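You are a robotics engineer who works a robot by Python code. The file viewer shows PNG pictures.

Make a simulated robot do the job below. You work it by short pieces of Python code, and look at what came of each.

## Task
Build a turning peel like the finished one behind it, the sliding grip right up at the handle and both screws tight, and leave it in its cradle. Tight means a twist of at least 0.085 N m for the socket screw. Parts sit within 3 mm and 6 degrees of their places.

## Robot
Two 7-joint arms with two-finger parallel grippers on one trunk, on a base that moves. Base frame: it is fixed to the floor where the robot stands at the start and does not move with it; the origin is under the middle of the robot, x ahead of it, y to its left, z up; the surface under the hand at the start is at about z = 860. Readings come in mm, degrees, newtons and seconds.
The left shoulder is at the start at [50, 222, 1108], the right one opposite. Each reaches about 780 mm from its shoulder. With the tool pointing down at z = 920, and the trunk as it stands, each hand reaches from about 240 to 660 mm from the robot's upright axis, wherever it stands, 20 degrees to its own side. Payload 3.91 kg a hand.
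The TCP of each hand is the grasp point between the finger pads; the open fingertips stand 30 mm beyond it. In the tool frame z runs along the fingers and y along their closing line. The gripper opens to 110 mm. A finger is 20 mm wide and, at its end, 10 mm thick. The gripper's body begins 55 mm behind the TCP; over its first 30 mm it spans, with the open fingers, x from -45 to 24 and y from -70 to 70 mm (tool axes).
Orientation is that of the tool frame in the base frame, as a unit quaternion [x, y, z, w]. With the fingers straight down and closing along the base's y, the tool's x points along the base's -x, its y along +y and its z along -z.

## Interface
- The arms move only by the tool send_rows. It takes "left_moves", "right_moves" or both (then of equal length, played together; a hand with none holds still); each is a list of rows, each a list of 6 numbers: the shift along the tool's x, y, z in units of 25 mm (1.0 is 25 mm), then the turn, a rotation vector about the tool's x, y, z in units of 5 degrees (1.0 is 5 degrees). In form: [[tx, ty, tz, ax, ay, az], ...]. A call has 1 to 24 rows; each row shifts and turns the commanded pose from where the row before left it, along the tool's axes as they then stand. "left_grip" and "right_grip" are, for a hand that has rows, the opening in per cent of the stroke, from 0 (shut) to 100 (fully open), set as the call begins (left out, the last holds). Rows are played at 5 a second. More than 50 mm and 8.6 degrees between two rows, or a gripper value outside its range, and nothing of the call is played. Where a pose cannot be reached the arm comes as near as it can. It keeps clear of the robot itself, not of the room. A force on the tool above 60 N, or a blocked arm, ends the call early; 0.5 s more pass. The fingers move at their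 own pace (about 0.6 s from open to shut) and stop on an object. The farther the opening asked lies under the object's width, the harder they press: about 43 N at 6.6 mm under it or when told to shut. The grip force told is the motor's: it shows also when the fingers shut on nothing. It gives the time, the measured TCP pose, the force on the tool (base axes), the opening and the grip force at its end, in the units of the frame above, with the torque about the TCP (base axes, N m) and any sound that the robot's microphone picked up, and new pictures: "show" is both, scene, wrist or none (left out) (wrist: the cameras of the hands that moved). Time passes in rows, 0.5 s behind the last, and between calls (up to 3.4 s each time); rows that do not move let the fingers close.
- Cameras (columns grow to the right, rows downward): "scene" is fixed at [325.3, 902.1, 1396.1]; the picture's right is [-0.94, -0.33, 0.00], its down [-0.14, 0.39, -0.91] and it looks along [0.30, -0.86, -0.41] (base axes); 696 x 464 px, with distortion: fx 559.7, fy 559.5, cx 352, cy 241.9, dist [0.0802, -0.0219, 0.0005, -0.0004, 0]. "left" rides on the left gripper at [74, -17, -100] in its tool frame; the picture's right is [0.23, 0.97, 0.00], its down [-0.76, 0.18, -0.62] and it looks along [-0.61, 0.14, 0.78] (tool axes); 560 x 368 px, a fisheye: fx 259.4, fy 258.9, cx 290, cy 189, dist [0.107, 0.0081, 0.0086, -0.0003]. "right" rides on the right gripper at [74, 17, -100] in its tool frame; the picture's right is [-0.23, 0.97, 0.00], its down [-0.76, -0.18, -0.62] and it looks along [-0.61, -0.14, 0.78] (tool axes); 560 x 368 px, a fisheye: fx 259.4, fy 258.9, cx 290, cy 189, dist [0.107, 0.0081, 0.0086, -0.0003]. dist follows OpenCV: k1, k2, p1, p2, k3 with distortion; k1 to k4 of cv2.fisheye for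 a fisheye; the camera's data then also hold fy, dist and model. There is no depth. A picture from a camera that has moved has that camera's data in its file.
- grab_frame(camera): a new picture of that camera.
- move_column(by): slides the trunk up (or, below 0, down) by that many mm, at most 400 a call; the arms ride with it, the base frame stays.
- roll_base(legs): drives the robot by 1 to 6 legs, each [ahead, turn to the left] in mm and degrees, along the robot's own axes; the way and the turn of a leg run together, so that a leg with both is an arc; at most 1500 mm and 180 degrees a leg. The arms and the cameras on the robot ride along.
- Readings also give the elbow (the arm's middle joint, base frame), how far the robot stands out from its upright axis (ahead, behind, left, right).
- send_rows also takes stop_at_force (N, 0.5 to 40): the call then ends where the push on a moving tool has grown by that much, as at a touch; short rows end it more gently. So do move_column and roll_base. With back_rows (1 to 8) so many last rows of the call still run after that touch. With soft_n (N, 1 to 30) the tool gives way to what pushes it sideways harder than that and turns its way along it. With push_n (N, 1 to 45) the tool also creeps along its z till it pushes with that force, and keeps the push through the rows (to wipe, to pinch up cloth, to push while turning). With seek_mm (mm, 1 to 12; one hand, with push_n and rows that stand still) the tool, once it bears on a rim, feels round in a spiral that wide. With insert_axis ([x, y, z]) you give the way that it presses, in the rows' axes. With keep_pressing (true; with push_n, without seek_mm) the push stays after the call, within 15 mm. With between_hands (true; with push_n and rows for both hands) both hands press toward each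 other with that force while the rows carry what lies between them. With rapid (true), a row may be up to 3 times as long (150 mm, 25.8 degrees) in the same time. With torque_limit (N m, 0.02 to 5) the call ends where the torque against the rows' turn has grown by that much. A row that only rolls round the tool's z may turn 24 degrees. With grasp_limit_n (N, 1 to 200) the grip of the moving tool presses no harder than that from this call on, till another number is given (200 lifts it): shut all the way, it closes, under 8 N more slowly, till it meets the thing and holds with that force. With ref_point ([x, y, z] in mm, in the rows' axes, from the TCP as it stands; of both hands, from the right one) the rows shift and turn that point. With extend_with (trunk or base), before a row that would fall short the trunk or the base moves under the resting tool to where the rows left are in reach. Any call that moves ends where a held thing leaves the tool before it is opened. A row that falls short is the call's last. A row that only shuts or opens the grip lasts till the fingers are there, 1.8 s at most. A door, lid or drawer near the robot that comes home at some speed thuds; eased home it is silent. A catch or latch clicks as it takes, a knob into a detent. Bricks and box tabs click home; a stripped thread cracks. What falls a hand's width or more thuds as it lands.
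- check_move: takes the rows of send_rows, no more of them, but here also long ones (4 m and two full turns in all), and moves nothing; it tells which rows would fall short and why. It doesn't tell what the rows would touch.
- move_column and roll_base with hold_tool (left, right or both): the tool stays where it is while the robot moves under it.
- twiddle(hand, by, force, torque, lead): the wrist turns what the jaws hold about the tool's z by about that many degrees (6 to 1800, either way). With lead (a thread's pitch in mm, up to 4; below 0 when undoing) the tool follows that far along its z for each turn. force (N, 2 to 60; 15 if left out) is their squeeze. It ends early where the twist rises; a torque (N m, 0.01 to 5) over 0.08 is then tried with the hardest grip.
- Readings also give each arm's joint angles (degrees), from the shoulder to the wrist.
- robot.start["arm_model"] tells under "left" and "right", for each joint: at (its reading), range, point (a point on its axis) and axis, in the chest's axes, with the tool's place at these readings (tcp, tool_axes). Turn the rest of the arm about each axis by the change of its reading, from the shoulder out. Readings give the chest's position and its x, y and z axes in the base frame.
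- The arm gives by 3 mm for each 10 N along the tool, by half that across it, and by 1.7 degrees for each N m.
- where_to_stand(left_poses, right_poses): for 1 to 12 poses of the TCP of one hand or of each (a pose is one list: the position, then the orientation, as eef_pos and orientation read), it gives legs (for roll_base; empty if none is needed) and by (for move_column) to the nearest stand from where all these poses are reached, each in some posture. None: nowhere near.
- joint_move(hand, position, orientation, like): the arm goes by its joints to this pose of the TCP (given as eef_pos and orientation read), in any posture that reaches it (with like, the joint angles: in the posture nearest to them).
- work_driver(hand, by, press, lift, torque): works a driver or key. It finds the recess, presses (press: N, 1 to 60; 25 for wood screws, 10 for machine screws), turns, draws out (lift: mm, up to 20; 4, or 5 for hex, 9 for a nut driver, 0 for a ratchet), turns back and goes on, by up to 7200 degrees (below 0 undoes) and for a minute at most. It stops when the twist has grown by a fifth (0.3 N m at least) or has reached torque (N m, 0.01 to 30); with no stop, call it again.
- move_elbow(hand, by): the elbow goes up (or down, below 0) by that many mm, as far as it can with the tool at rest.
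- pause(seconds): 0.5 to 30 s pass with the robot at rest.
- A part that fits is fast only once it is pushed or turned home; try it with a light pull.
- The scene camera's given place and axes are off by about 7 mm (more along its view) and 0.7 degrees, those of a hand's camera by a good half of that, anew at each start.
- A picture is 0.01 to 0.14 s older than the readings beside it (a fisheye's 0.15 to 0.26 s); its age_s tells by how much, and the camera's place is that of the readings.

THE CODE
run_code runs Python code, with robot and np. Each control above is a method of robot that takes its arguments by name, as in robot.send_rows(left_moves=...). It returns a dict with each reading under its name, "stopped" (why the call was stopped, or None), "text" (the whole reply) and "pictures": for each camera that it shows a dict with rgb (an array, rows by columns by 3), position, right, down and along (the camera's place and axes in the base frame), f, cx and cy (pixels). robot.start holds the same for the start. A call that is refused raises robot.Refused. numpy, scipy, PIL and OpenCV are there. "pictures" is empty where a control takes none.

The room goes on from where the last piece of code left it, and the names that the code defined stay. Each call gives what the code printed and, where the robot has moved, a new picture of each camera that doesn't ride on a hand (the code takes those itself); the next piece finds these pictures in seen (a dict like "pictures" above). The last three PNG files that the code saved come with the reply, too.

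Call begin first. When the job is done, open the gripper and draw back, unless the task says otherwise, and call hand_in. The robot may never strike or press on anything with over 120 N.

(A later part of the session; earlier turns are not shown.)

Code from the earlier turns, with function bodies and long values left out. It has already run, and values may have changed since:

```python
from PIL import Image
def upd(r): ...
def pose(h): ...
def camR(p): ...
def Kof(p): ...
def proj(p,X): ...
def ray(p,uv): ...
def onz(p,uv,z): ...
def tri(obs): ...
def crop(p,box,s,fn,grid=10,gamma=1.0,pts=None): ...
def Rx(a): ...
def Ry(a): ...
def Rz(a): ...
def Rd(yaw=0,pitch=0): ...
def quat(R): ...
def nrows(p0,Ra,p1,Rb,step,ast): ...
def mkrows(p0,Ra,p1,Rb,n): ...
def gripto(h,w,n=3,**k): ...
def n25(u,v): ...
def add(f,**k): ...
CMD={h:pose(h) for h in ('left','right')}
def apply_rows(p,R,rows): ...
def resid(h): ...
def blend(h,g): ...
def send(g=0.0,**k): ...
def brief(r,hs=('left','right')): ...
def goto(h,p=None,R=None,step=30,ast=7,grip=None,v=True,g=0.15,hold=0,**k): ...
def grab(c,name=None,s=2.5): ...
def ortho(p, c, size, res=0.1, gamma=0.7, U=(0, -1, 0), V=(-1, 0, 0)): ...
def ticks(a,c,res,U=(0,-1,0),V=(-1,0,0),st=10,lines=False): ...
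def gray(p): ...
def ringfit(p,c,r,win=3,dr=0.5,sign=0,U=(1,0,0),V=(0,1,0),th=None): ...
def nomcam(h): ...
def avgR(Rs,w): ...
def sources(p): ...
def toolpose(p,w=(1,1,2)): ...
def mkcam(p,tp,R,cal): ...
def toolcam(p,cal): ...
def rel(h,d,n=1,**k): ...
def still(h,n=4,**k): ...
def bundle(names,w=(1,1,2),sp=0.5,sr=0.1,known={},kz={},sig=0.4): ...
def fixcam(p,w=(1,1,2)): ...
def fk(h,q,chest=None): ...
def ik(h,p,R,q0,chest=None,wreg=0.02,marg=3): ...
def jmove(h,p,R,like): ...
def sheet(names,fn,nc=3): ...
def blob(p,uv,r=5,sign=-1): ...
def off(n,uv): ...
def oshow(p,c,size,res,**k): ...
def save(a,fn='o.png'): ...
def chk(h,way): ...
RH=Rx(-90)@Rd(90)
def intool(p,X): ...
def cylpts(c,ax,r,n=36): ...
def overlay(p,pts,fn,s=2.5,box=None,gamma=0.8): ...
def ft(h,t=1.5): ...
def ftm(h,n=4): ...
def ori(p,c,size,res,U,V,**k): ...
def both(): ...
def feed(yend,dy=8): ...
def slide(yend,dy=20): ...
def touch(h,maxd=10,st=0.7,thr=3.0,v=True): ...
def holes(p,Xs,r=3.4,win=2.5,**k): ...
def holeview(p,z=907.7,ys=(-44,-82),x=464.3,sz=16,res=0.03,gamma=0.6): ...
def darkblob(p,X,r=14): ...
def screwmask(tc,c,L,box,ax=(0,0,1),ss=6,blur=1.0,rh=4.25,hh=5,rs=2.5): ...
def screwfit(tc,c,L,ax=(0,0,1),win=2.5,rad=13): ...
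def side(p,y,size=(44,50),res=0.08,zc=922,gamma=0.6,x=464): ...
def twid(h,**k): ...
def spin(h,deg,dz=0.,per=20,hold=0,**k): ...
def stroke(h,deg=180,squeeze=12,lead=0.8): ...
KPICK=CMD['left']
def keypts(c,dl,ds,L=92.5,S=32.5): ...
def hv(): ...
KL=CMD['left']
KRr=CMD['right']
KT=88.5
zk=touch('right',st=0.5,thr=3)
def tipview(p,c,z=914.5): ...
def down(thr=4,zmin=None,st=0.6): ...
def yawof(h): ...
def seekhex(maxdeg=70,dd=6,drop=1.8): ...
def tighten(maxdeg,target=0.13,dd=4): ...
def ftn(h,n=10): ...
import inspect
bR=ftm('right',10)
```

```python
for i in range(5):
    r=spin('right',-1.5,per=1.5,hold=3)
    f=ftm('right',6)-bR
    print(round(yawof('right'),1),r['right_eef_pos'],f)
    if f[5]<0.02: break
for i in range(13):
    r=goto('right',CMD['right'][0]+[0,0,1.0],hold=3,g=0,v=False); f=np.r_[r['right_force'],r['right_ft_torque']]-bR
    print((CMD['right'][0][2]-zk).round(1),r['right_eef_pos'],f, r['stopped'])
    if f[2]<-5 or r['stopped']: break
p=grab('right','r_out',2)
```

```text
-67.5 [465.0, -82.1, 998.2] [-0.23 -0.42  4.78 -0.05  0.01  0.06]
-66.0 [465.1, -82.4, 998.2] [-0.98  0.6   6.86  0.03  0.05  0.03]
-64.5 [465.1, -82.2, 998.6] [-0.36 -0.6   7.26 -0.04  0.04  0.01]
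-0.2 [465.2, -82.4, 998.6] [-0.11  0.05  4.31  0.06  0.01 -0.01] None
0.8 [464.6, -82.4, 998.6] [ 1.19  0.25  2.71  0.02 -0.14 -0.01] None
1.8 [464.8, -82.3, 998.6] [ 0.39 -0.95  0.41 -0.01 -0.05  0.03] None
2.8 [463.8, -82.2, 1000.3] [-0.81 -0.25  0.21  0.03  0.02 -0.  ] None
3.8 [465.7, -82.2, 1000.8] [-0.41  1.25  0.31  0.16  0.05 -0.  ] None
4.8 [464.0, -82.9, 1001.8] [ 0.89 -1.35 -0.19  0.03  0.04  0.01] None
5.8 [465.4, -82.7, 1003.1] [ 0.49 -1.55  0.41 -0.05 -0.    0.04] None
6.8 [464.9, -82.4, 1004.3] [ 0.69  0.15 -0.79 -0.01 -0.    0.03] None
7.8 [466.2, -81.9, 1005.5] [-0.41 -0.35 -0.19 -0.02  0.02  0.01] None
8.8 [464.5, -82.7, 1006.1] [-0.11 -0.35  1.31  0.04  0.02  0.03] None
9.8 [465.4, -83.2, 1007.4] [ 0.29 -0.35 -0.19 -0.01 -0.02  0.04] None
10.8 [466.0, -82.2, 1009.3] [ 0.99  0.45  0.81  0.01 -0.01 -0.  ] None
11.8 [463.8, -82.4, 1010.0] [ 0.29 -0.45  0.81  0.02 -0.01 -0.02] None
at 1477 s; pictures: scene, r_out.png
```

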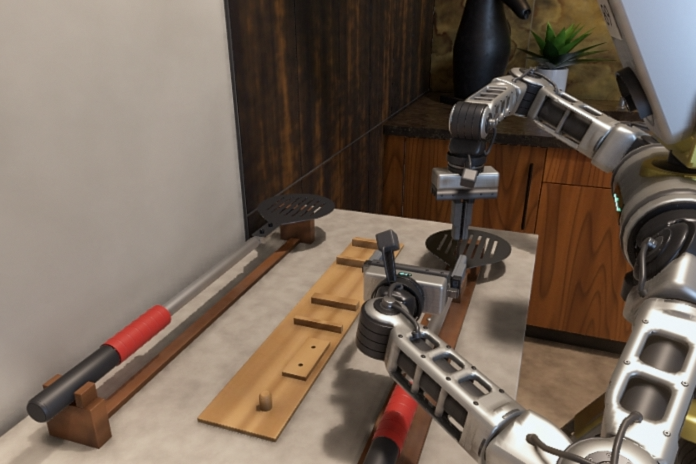

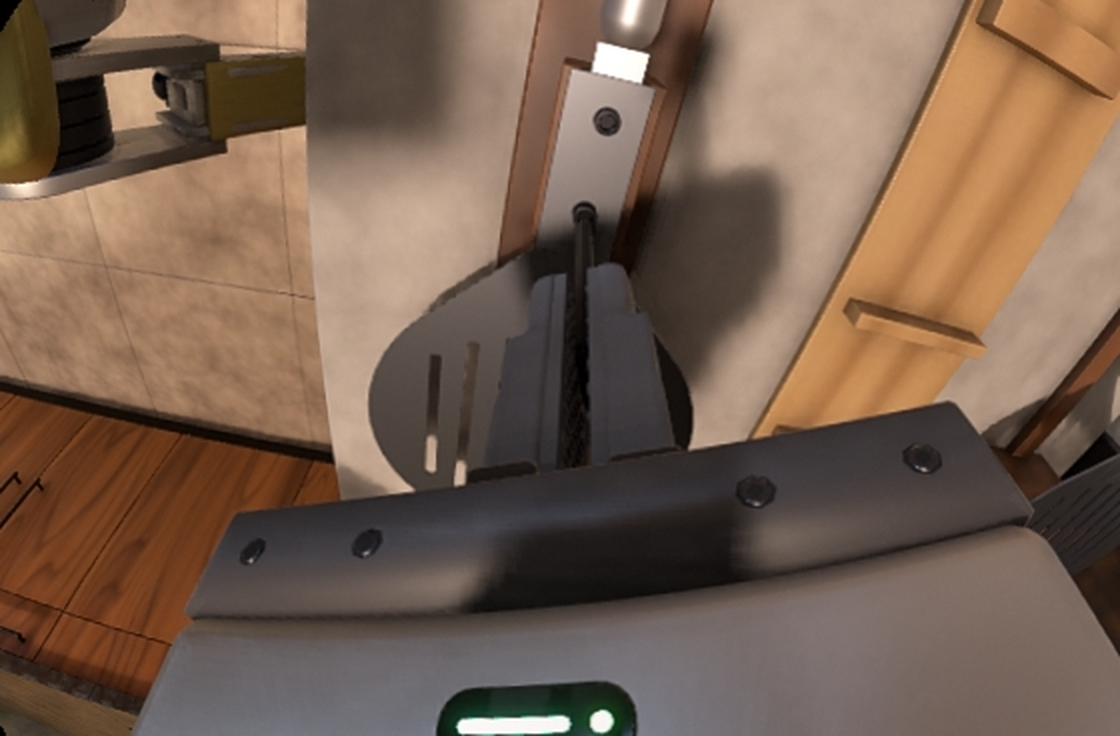

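```python
goto('right',[465.4,-43.8,zk+13],Rd(2),step=10,ast=8,hold=3)
goto('right',[465.4,-43.8,zk+8],step=4,hold=3)
p=grab('right','B0',0); a=tipview(p,(465.8,-43.5))
b=np.array(Image.fromarray((255*(p['rgb'][85:135,265:315]/255.)**0.5).astype('uint8')).resize((550,550),Image.BICUBIC))
save(np.hstack([a,b]),'tv.png')
```

```text
R p [464.8, -43.9, 1010.3] res [-0.5 -0.1  0.4] [ 0.1  -0.1  -0.04] F [-0.2, 0.9, -0.5] T [-0.03, -0.01, -0.01] w 4.6 gf 42.9 q [107, 25, -90, 111, -74, 91, -96]
R p [465.1, -44.8, 1004.6] res [-0.3 -0.8 -0.2] [ 0.08 -0.08 -0.14] F [0.0, -0.6, 1.1] T [0.0, -0.03, -0.02] w 4.6 gf 43.9 q [106, 25, -90, 111, -74, 90, -96]
at 1481 s; pictures: scene, tv.png
```

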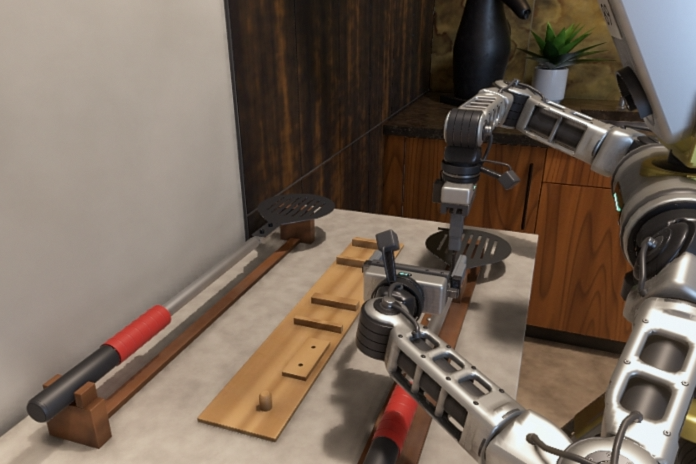

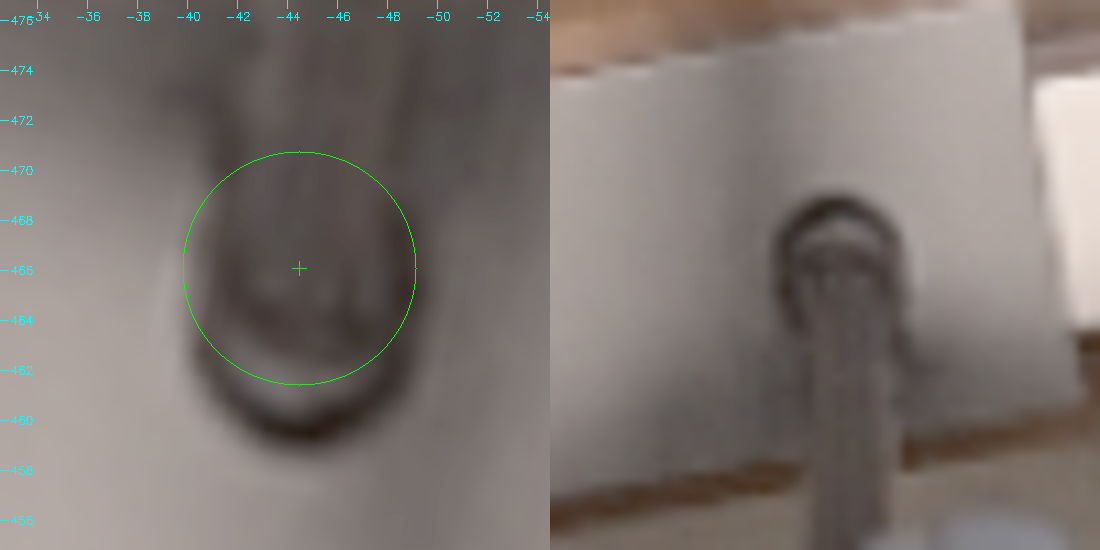

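```python
down(thr=5,zmin=-0.3,st=0.7)
```

```text
7.3 [467.6, -44.5, 1003.6] [-0.41  0.25 -0.09 -0.    0.02  0.03]
6.6 [466.8, -44.4, 1004.0] [-1.21 -0.85  0.01  0.03 -0.02  0.01]
5.9 [465.1, -45.2, 1002.1] [-0.21  0.25  0.11 -0.02 -0.03  0.04]
5.2 [465.1, -45.2, 1002.2] [ 0.39 -0.25  0.21  0.02 -0.02  0.04]
4.5 [465.9, -44.2, 1002.8] [-0.01 -1.05  2.21 -0.02 -0.01  0.05]
3.8 [466.0, -44.6, 1002.8] [-0.31 -0.35  5.91  0.03  0.01  0.01]
at 1487 s; pictures: scene
```

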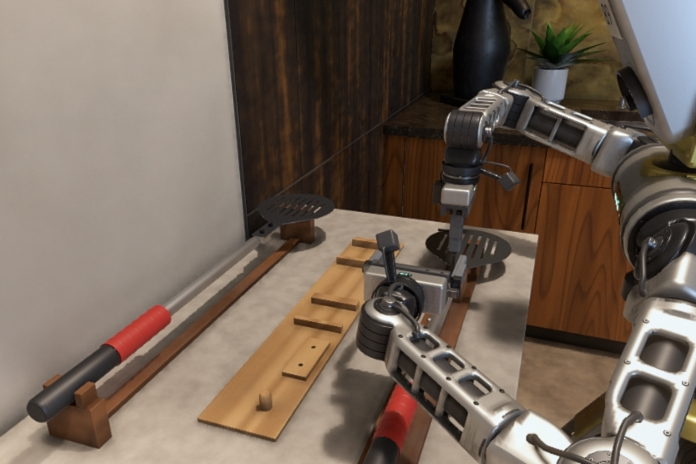

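```python
print(seekhex(maxdeg=72,dd=3,drop=2.0))
```

```text
-1 [465.6, -44.9, 1001.4] [ 0.19 -0.25  0.61  0.01 -0.03  0.01]
True
at 1488 s; pictures: scene
```

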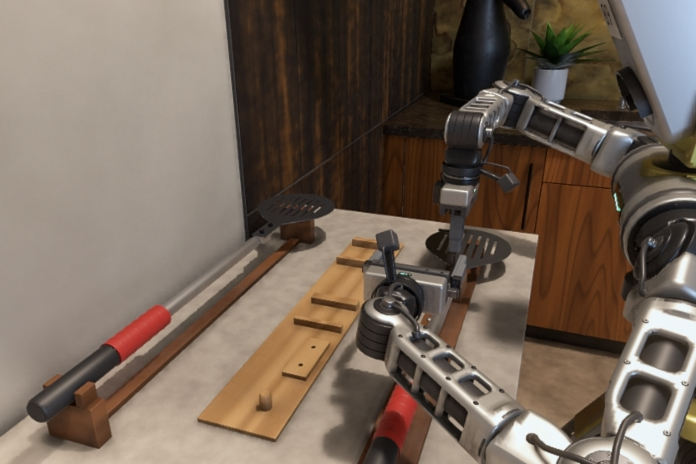

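```python
down(thr=4,zmin=-0.6,st=0.6)
print(ftm('right',6)-bR, CMD['right'][0][2]-zk)
if pose('right')[0][2]-zk<3.2:
    T=tighten(16,target=0.135,dd=1.5)
    print(ftn('right',8)[0]-bR)
```

```text
3.2 [465.3, -44.8, 1001.1] [ 0.29  0.65  0.71 -0.    0.02  0.02]
2.6 [464.4, -45.5, 1000.9] [-0.91 -0.85  0.61 -0.    0.05  0.05]
2.0 [464.4, -44.7, 999.6] [-0.21  0.85 -0.19 -0.    0.04 -0.  ]
1.4 [464.4, -44.7, 999.6] [ 0.09 -0.25  0.21 -0.04  0.01 -0.01]
0.8 [464.1, -44.8, 999.7] [-0.21 -0.55  1.71 -0.01  0.02 -0.  ]
0.2 [464.5, -44.6, 999.7] [-0.61 -1.25  4.91 -0.03  0.13  0.01]
[-1.33 -0.93  4.96 -0.06  0.1   0.02] 0.16324999999972079
-2.5 [464.6, -44.8, 998.2] [-0.41  0.25  4.01  0.03  0.07] Tz 0.027 
-4.0 [464.9, -44.7, 998.2] [-1.61 -1.25  5.31 -0.08  0.08] Tz 0.030 
-5.5 [464.2, -44.8, 998.1] [-0.61 -0.45  4.41 -0.08  0.09] Tz 0.040 
-7.0 [464.5, -45.0, 998.2] [0.09 1.05 5.71 0.03 0.06] Tz 0.035 
-8.5 [464.9, -45.0, 998.2] [-2.21  0.55  5.41 -0.    0.1 ] Tz 0.088 
-10.0 [466.0, -44.1, 998.4] [-0.71 -0.25  5.31 -0.05  0.06] Tz 0.125 
-11.5 [466.0, -44.5, 998.4] [-0.21 -1.05  5.41 -0.09 -0.03] Tz 0.168 
[-0.4  -0.93  4.67 -0.1  -0.02  0.14]
at 1521 s; pictures: scene
```

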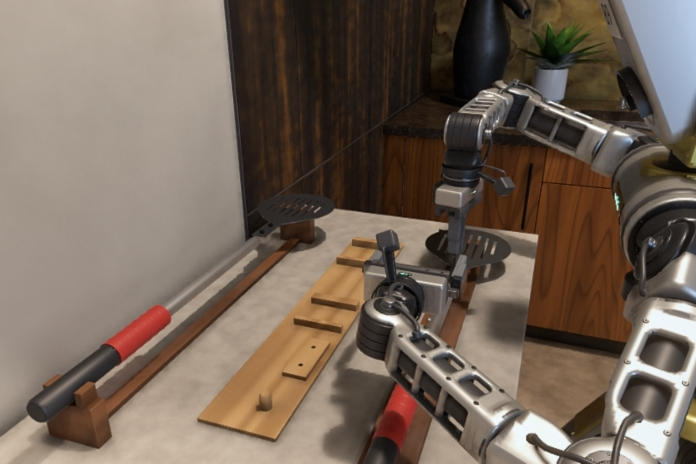

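```python
for i in range(5):
    r=spin('right',-1.5,per=1.5,hold=3)
    f=ftm('right',5)-bR
    print(round(yawof('right'),1),r['right_eef_pos'],f)
    if f[5]<0.025: break
for i in range(10):
    r=goto('right',CMD['right'][0]+[0,0,1.2],hold=3,g=0,v=False); f=np.r_[r['right_force'],r['right_ft_torque']]-bR
    print((CMD['right'][0][2]-zk).round(1),r['right_eef_pos'],f, r['stopped'])
    if f[2]<-5 or r['stopped']: break
print(KRr,KL,KPICK,RH, CMD['left'])
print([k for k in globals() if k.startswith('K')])
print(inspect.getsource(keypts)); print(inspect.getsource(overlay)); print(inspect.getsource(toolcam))
```

```text
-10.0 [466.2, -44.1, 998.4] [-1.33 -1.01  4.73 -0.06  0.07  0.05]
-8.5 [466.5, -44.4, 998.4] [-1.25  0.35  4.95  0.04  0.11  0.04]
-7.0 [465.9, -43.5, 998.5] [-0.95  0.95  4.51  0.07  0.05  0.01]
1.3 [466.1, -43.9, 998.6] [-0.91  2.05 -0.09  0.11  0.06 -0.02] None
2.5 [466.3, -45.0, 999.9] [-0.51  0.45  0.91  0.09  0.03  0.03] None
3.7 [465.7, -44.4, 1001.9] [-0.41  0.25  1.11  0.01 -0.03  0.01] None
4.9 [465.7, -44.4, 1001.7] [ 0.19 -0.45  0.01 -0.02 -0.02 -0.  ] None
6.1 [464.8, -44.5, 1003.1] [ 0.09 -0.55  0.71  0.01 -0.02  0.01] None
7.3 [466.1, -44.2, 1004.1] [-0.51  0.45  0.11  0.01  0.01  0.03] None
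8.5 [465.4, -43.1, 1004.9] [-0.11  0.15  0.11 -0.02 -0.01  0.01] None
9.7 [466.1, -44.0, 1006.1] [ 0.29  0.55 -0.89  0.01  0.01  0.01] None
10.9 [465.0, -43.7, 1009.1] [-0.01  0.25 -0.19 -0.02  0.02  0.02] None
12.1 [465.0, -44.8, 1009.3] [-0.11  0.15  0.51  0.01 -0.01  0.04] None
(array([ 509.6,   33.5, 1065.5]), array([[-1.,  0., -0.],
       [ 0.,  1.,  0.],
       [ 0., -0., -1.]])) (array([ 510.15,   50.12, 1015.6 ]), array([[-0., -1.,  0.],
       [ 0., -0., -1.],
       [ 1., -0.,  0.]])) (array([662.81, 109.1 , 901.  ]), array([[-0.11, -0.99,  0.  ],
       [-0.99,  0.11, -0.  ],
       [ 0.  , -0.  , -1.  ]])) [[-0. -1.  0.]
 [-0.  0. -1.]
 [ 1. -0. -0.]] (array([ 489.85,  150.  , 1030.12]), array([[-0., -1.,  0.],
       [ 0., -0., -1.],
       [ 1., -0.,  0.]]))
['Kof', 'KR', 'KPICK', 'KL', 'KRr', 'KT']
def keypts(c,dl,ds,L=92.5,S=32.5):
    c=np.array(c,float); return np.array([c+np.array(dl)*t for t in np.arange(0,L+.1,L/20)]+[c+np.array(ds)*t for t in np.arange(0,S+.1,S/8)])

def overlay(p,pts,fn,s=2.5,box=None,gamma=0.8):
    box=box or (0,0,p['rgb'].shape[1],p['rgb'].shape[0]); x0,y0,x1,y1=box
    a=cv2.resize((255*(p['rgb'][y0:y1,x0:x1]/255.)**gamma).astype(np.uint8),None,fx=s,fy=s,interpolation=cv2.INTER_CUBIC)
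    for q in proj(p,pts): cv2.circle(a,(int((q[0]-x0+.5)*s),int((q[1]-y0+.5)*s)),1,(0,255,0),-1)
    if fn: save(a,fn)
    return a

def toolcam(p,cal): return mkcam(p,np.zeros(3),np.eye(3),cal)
at 1540 s; pictures: scene
```

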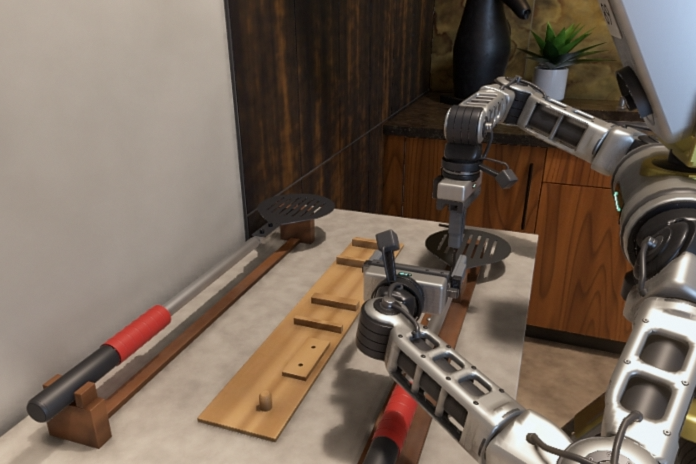

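```python
goto('right',[466,-44,1040],step=15)
goto('left',[KL[0][0],150,KL[0][2]],RH,grip=30/1.1,hold=2)
goto('right',[KRr[0][0],-10,KRr[0][2]],Rd(0),step=20)
goto('right',KRr[0],Rd(0),step=15,hold=2)
p=grab('left','l_ho',0)
tp,R=CMD['right']
pts=keypts(tp+R@[0,0,KT-92.5],R@[0,0,1],R@[1,0,0])
overlay(p,pts,'l_ho.png',s=2.5)
```

```text
R p [467.3, -45.3, 1042.2] res [ 1.1 -1.1  1.9] [ 0.07  0.02 -0.07] F [0.0, -0.1, 0.2] T [0.0, 0.01, 0.0] w 4.4 gf 43.0 q [110, 25, -88, 109, -69, 94, -88]
L p [507.9, 148.6, 1016.1] res [-1.9 -1.2  0.4] [ 0.1  0.  -0.1] F [0.5, -0.7, -0.3] T [-0.01, 0.0, -0.02] w 29.9 gf 0.0 q [32, 61, -35, 108, -28, 58, -81]
R p [509.6, -10.3, 1065.8] res [ 0.  -0.3  0.3] [-0.    0.19  0.1 ] F [0.1, 0.5, -0.3] T [0.01, 0.01, 0.0] w 4.4 gf 43.1 q [110, 16, -87, 92, -70, 98, -102]
R p [508.7, 34.1, 1066.8] res [-0.8  0.5  1.1] [0.1 0.1 0. ] F [0.1, 0.3, 0.7] T [0.0, -0.01, 0.01] w 4.4 gf 43.5 q [110, 8, -87, 85, -70, 97, -100]
at 1544 s; pictures: scene, l_ho.png
```

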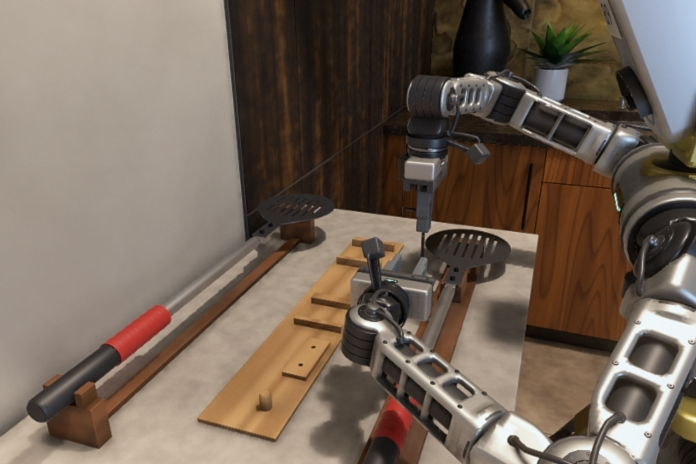

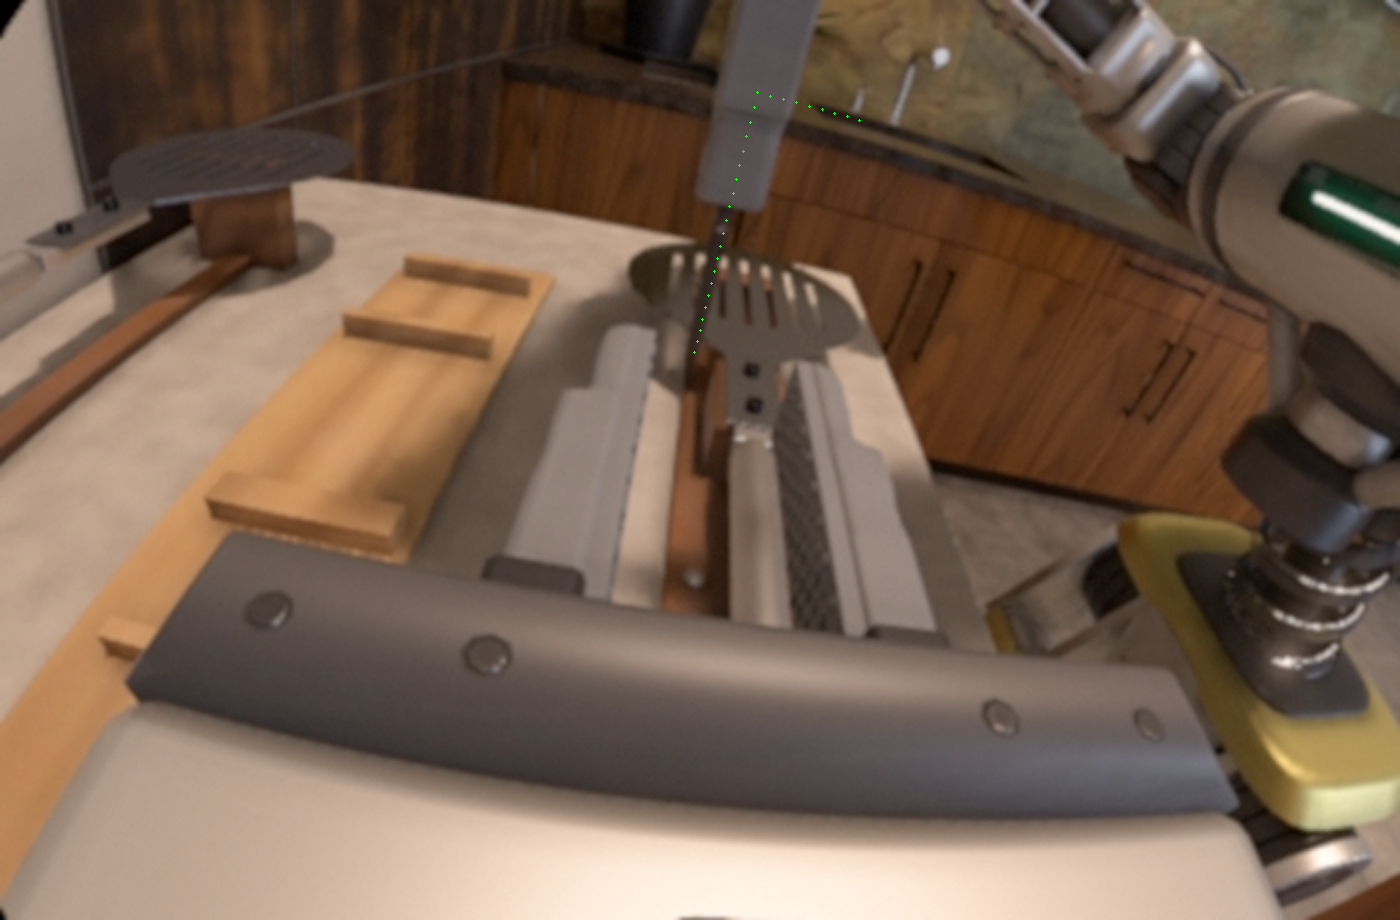

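```python
pts=keypts(tp+R@[0,0,KT-92.5],R@[0,0,1],R@[-1,0,0])
a=overlay(p,pts,None,s=6,box=(220,0,360,160),gamma=0.6)
b=overlay(p,pts[:1],None,s=6,box=(220,0,360,160),gamma=0.6)
save(np.hstack([a,b]),'l_ho.png')
```

```text
at 1544 s; pictures: l_ho.png
```

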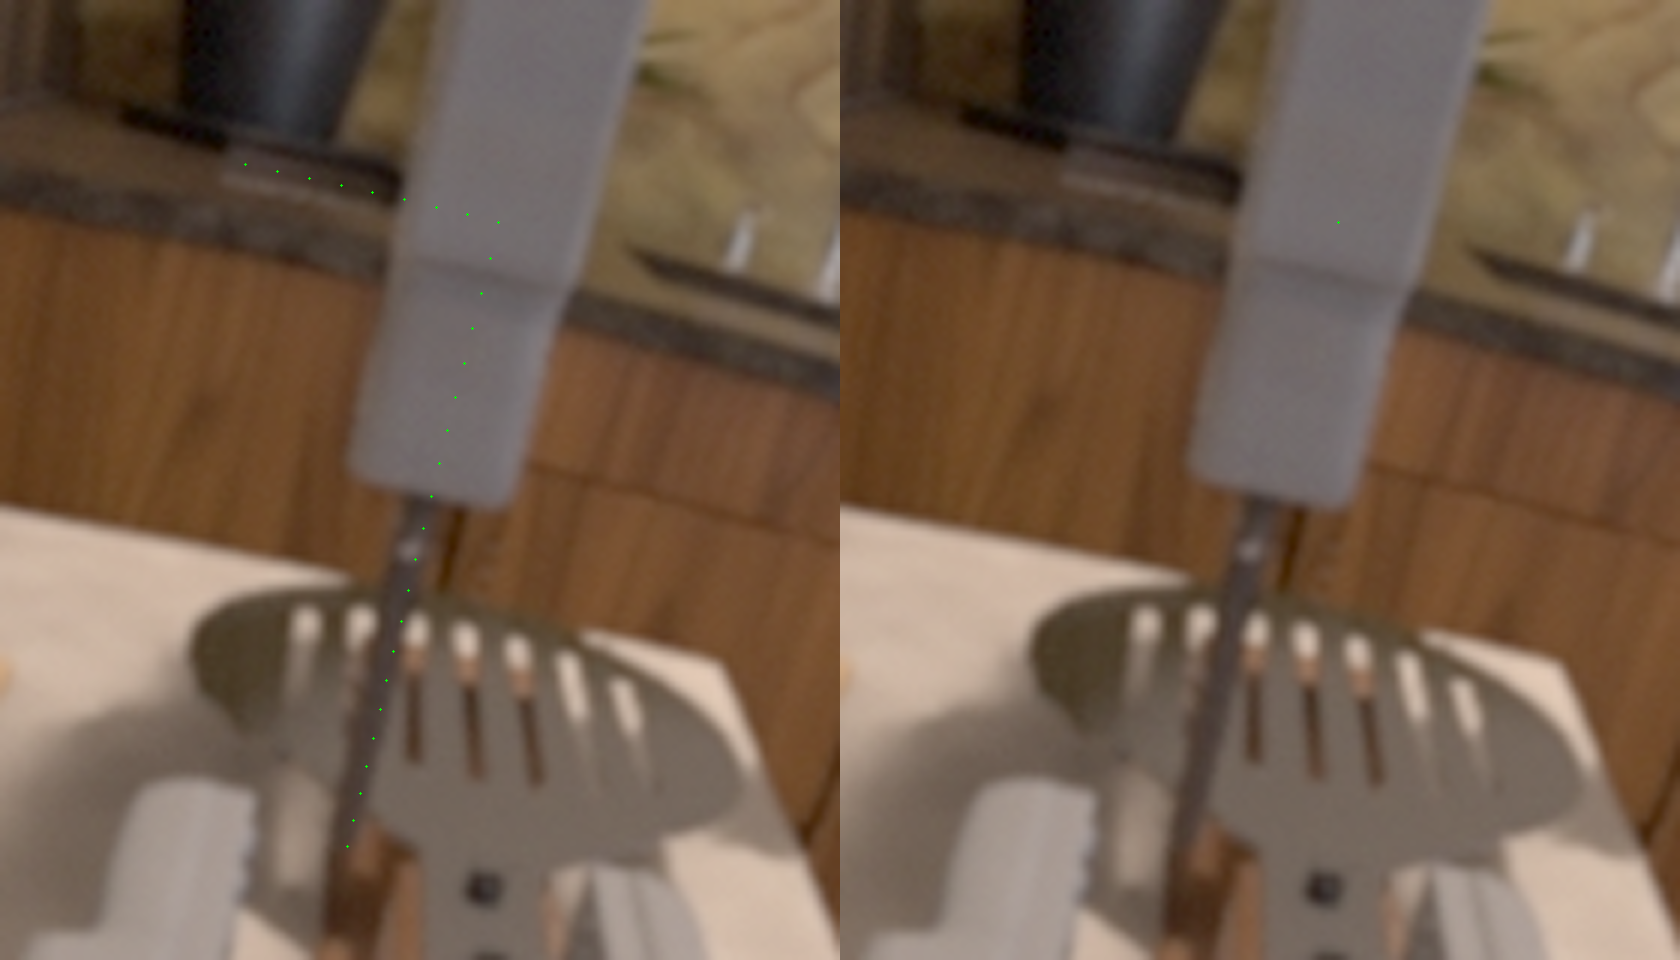

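```python
bL=ftm('left',4)
goto('left',[KL[0][0],85,KL[0][2]],RH,step=15,hold=2)
goto('left',KL[0],RH,step=7,hold=2,stop_at_force=6)
p=grab('left','l_ho',0)
a=overlay(p,pts,None,s=4,box=(180,0,400,230),gamma=0.7)
save(a,'l_ho.png')
```

```text
L p [509.8, 85.0, 1014.6] res [-0.3 -0.  -0.8] [ 0.05 -0.05  0.05] F [-0.2, 0.6, -0.1] T [-0.03, 0.0, -0.03] w 29.9 gf 0.1 q [38, 54, -43, 111, -36, 48, -76]
L p [512.1, 48.9, 1014.2] res [ 1.7 -1.  -1.2] [ 0.05 -0.05 -0.05] F [0.2, 0.5, -0.4] T [-0.04, -0.02, 0.02] w 29.9 gf 0.0 q [42, 49, -47, 111, -40, 44, -72]
at 1550 s; pictures: scene, l_ho.png
```

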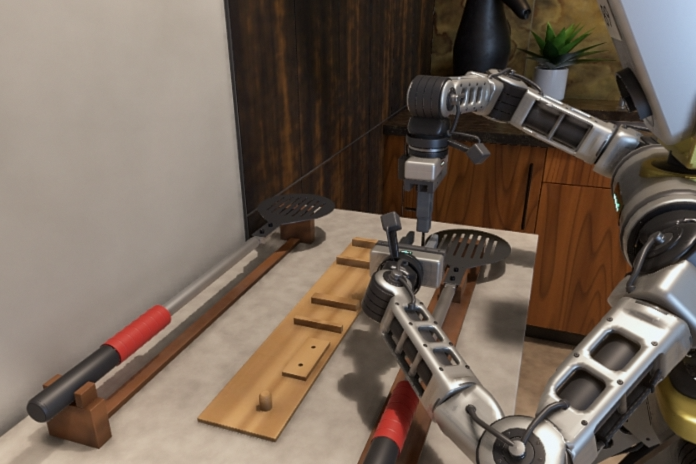

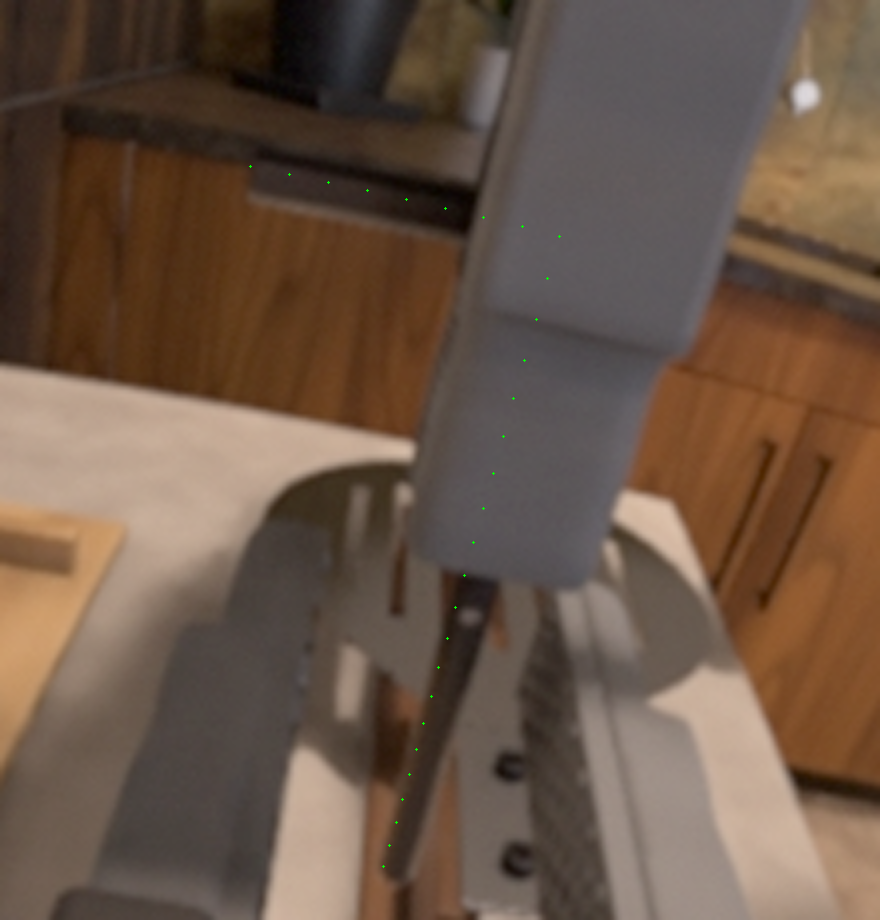

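```python
gripto('left',10,3)
gripto('left',0,5)
print(ftm('left',3)-bL, ftm('right',3)-bR)
p=grab('left','l_ho',0)
a=overlay(p,pts,None,s=4,box=(180,0,400,230),gamma=0.7)
save(a,'l_ho.png')
```

```text
L p [509.9, 49.1, 1014.4] res [-0.5 -0.8 -1. ] [ 0.11  0.01 -0.11] F [-0.7, 0.5, 0.2] T [-0.01, -0.03, -0.02] w 9.5 gf 0.5 q [41, 49, -47, 111, -40, 44, -72]
L p [509.4, 48.9, 1014.4] res [-1. -1. -1.] [-0.01 -0.11 -0.34] F [-2.7, 0.6, 0.7] T [-0.01, -0.05, -0.01] w 4.2 gf 42.9 q [41, 49, -47, 111, -40, 44, -72]
[-2.91  0.11  0.13  0.   -0.06 -0.03] [ 3.39 -0.48 -0.06 -0.01 -0.1   0.01]
at 1555 s; pictures: scene, l_ho.png
```

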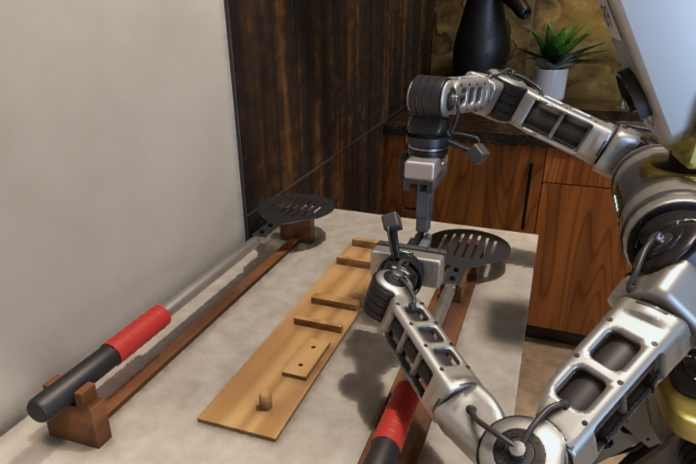

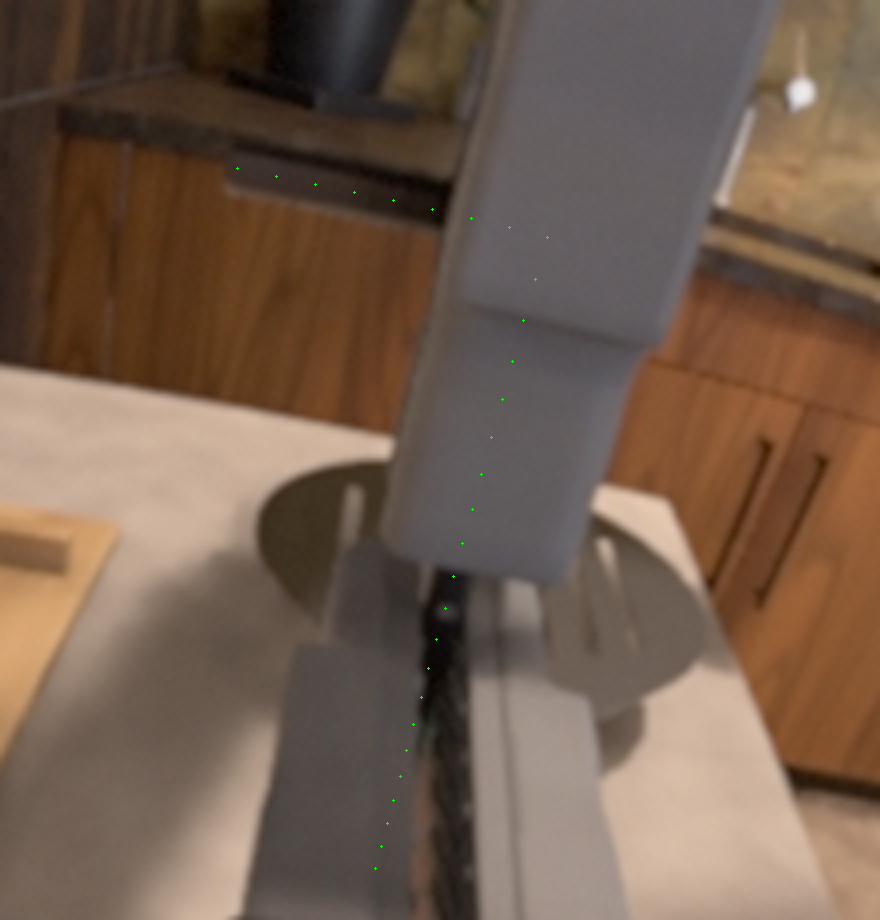

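```python
gripto('right',22,4)
print(ftm('left',2)-bL, ftm('right',2)-bR)
goto('right',CMD['right'][0]+[0,0,50],step=10,hold=1,stop_at_force=6)
p=grab('left','l_ho',0)
a=overlay(p,pts,None,s=4,box=(180,0,400,230),gamma=0.7)
save(a,'l_ho.png')
```

```text
R p [510.1, 33.7, 1065.7] res [0.6 0.1 0. ] [ 0.1  -0.13 -0.  ] F [-0.5, 0.2, -0.7] T [0.0, 0.0, -0.01] w 22.0 gf 0.0 q [112, 8, -88, 86, -69, 96, -101]
[ 0.12  0.03 -0.2   0.01  0.01 -0.02] [-0.16  0.1  -0.24 -0.01 -0.   -0.01]
R p [511.5, 32.7, 1115.4] res [ 1.7 -0.8 -0.3] [ 0.08 -0.01 -0.  ] F [0.2, -0.1, -0.8] T [0.02, 0.0, 0.0] w 22.0 gf 0.1 q [116, 6, -85, 79, -66, 102, -103]
at 1561 s; pictures: scene, l_ho.png
```

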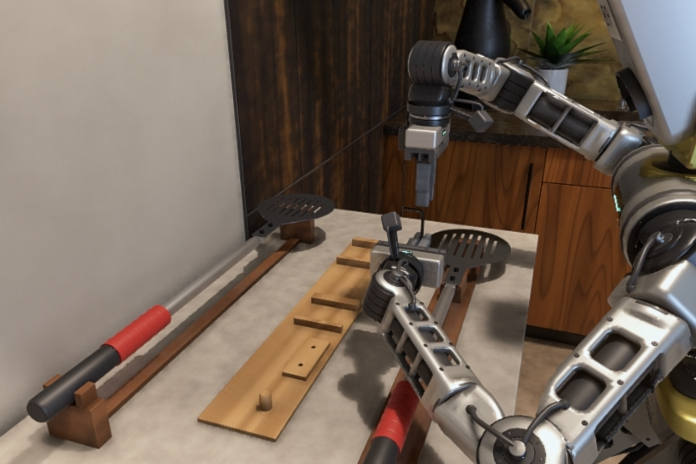

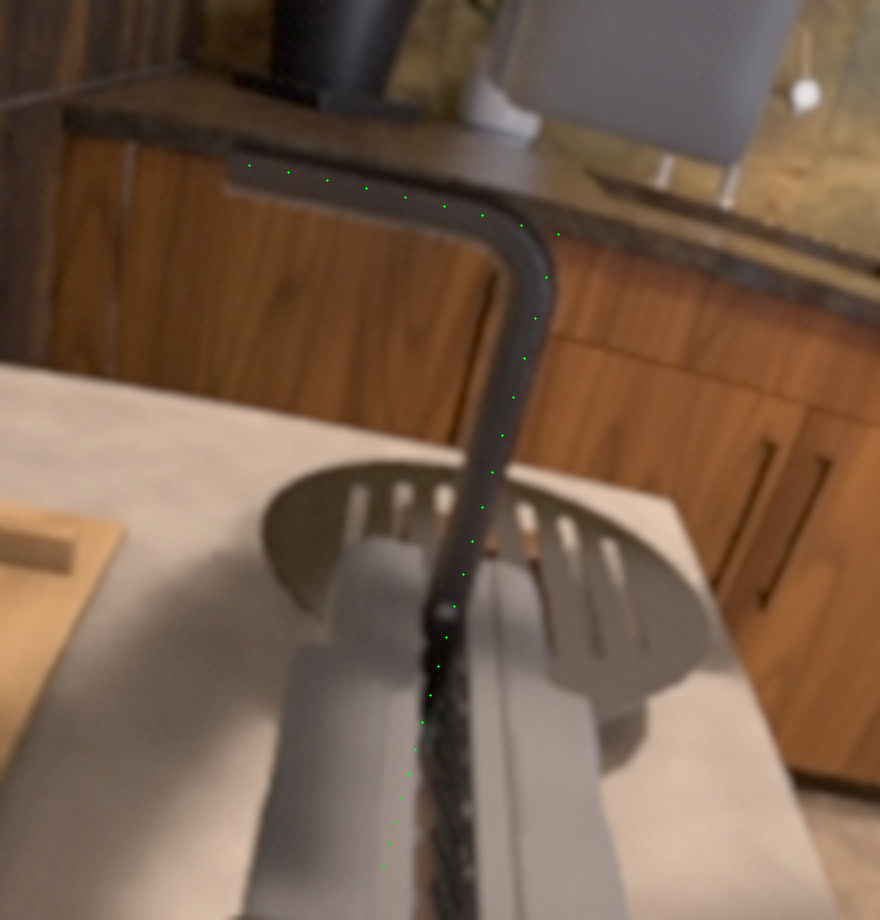

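```python
goto('right',[460,-200,1115],Rd(0),step=35)
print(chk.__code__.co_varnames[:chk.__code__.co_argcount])
goto('left',[540,90,1030],RH,step=25)
goto('left',[580,130,1020],Rx(-30)@Rd(90),step=25,ast=6)
goto('left',KPICK[0]+[0,0,60],KPICK[1],step=20,ast=6,hold=2)
p=grab('left','l_k',0)
K0=keypts((657.5,54,885),np.array([10.5,92.5,0])/93.1,np.array([33.5,-3,0])/33.6)
overlay(p,K0,'l_k.png',s=2.5)
```

```text
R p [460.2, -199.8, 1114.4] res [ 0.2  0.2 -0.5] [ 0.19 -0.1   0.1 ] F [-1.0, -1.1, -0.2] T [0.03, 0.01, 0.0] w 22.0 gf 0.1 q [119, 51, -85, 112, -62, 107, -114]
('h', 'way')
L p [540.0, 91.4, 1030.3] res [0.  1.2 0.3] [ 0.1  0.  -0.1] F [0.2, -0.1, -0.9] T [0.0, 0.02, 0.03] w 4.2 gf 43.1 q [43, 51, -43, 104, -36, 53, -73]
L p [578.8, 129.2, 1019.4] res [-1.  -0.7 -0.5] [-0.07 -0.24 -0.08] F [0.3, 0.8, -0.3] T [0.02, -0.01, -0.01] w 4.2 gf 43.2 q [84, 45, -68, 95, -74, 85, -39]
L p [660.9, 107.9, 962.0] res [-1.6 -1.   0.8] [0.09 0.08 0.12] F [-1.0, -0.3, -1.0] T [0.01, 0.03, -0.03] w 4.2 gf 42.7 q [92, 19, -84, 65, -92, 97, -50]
at 1568 s; pictures: scene, l_k.png
```

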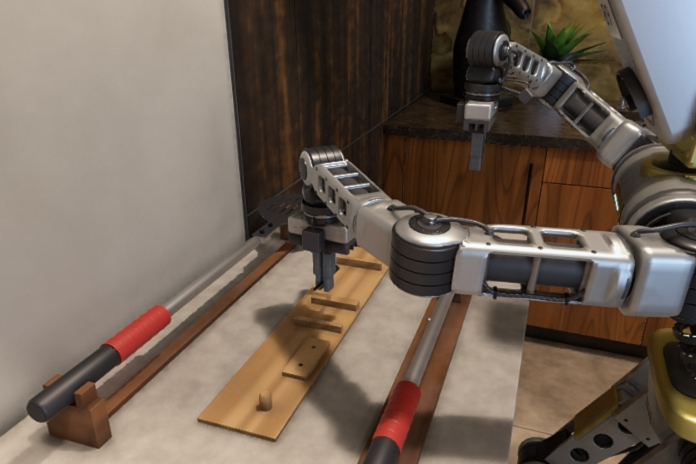

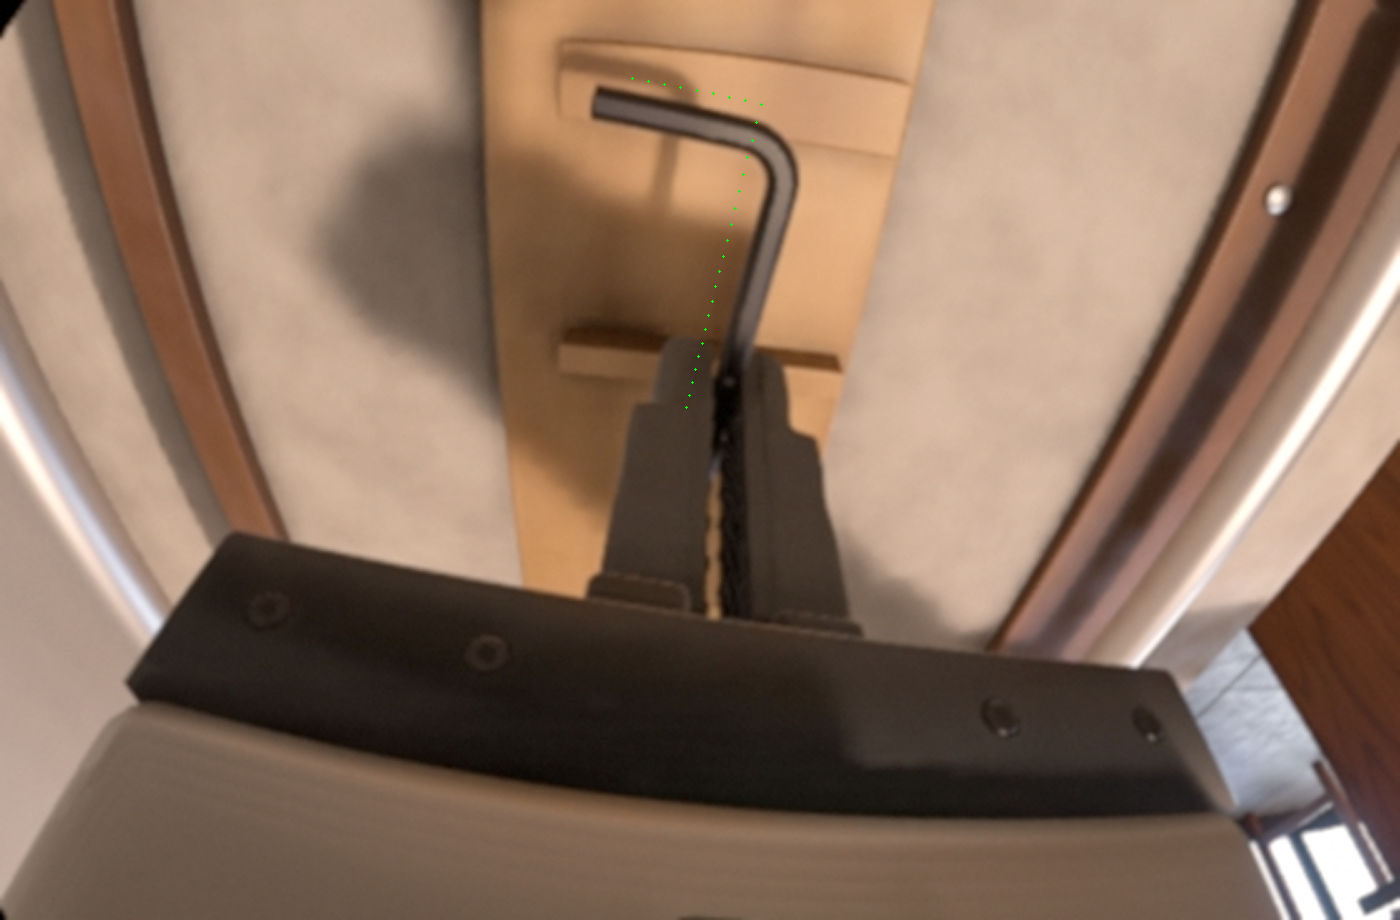

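```python
goto('left',KPICK[0]+[0,0,20],KPICK[1],step=10,hold=2)
bL=ftm('left',4)
goto('left',KPICK[0]+[0,0,5],KPICK[1],step=4,hold=2,stop_at_force=4)
for i in range(10):
    r=goto('left',CMD['left'][0]+[0,0,-0.8],hold=3,g=0,v=False); f=np.r_[r['left_force'],r['left_ft_torque']]-bL
    print(CMD['left'][0][2].round(1),r['left_eef_pos'],f)
    if f[2]>2.0: break
p=grab('left','l_k',0)
overlay(p,K0,'l_k.png',s=2.5)
```

```text
L p [663.5, 108.4, 921.5] res [ 0.6 -0.6  0.4] [0.09 0.08 0.12] F [0.8, 1.0, -1.6] T [0.0, -0.03, -0.01] w 4.2 gf 43.0 q [88, 19, -85, 65, -94, 93, -50]
L p [662.2, 109.0, 905.1] res [-0.5 -0.1 -0.8] [0.09 0.08 0.12] F [-0.3, -0.5, -0.4] T [0.02, 0.0, -0.02] w 4.2 gf 43.4 q [86, 20, -86, 66, -95, 91, -50]
905.1 [663.2, 109.8, 904.0] [ 0.6   0.2   0.25  0.03 -0.   -0.04]
904.3 [663.1, 109.8, 904.1] [-0.8   0.5   0.45 -0.02  0.02 -0.03]
903.5 [662.5, 107.8, 903.4] [ 0.6   0.4  -0.45  0.04  0.05 -0.01]
902.7 [663.3, 108.7, 902.5] [ 0.8  -0.1   0.45 -0.01 -0.02 -0.01]
901.9 [663.4, 108.2, 901.7] [-0.6  -0.1   1.05  0.03 -0.01 -0.04]
901.1 [663.4, 108.2, 901.8] [-0.1  -0.3   0.15 -0.01 -0.01 -0.01]
900.3 [662.6, 109.1, 900.5] [ 0.7  -0.9   0.65 -0.01  0.03 -0.03]
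899.5 [662.6, 109.1, 900.5] [ 0.5   0.2   0.95  0.01 -0.01  0.02]
898.7 [663.9, 106.8, 899.6] [ 1.3  -0.2  -0.05 -0.04  0.04 -0.04]
897.9 [663.1, 107.6, 897.1] [1.2  0.1  1.45 0.01 0.02 0.02]
at 1582 s; pictures: scene, l_k.png
```

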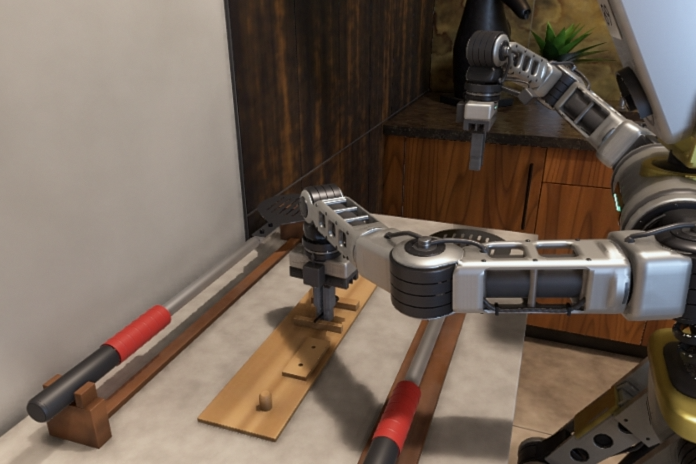

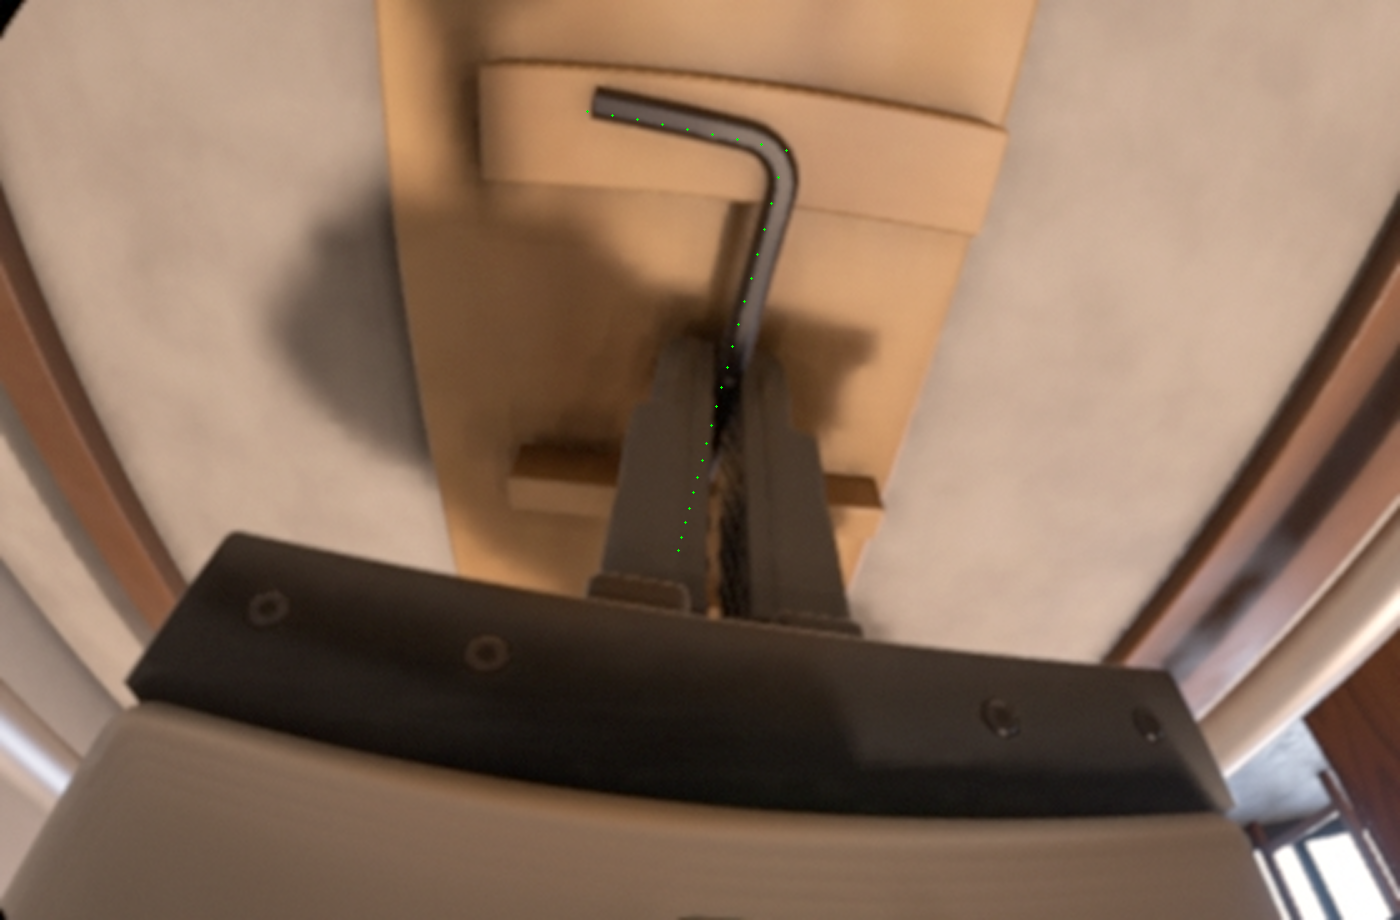

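```python
print(ftm('left',4)-bL)
for i in range(5):
    r=goto('left',CMD['left'][0]+[0,0,-0.6],hold=3,g=0,v=False); f=ftm('left',3)-bL
    print(CMD['left'][0][2].round(1),r['left_eef_pos'],f)
    if f[2]>1.5: break
```

```text
[ 0.23  0.    0.85 -0.02  0.01 -0.01]
897.3 [663.1, 107.6, 897.1] [ 0.67  0.1   3.52 -0.03  0.01 -0.02]
at 1586 s; pictures: scene
```

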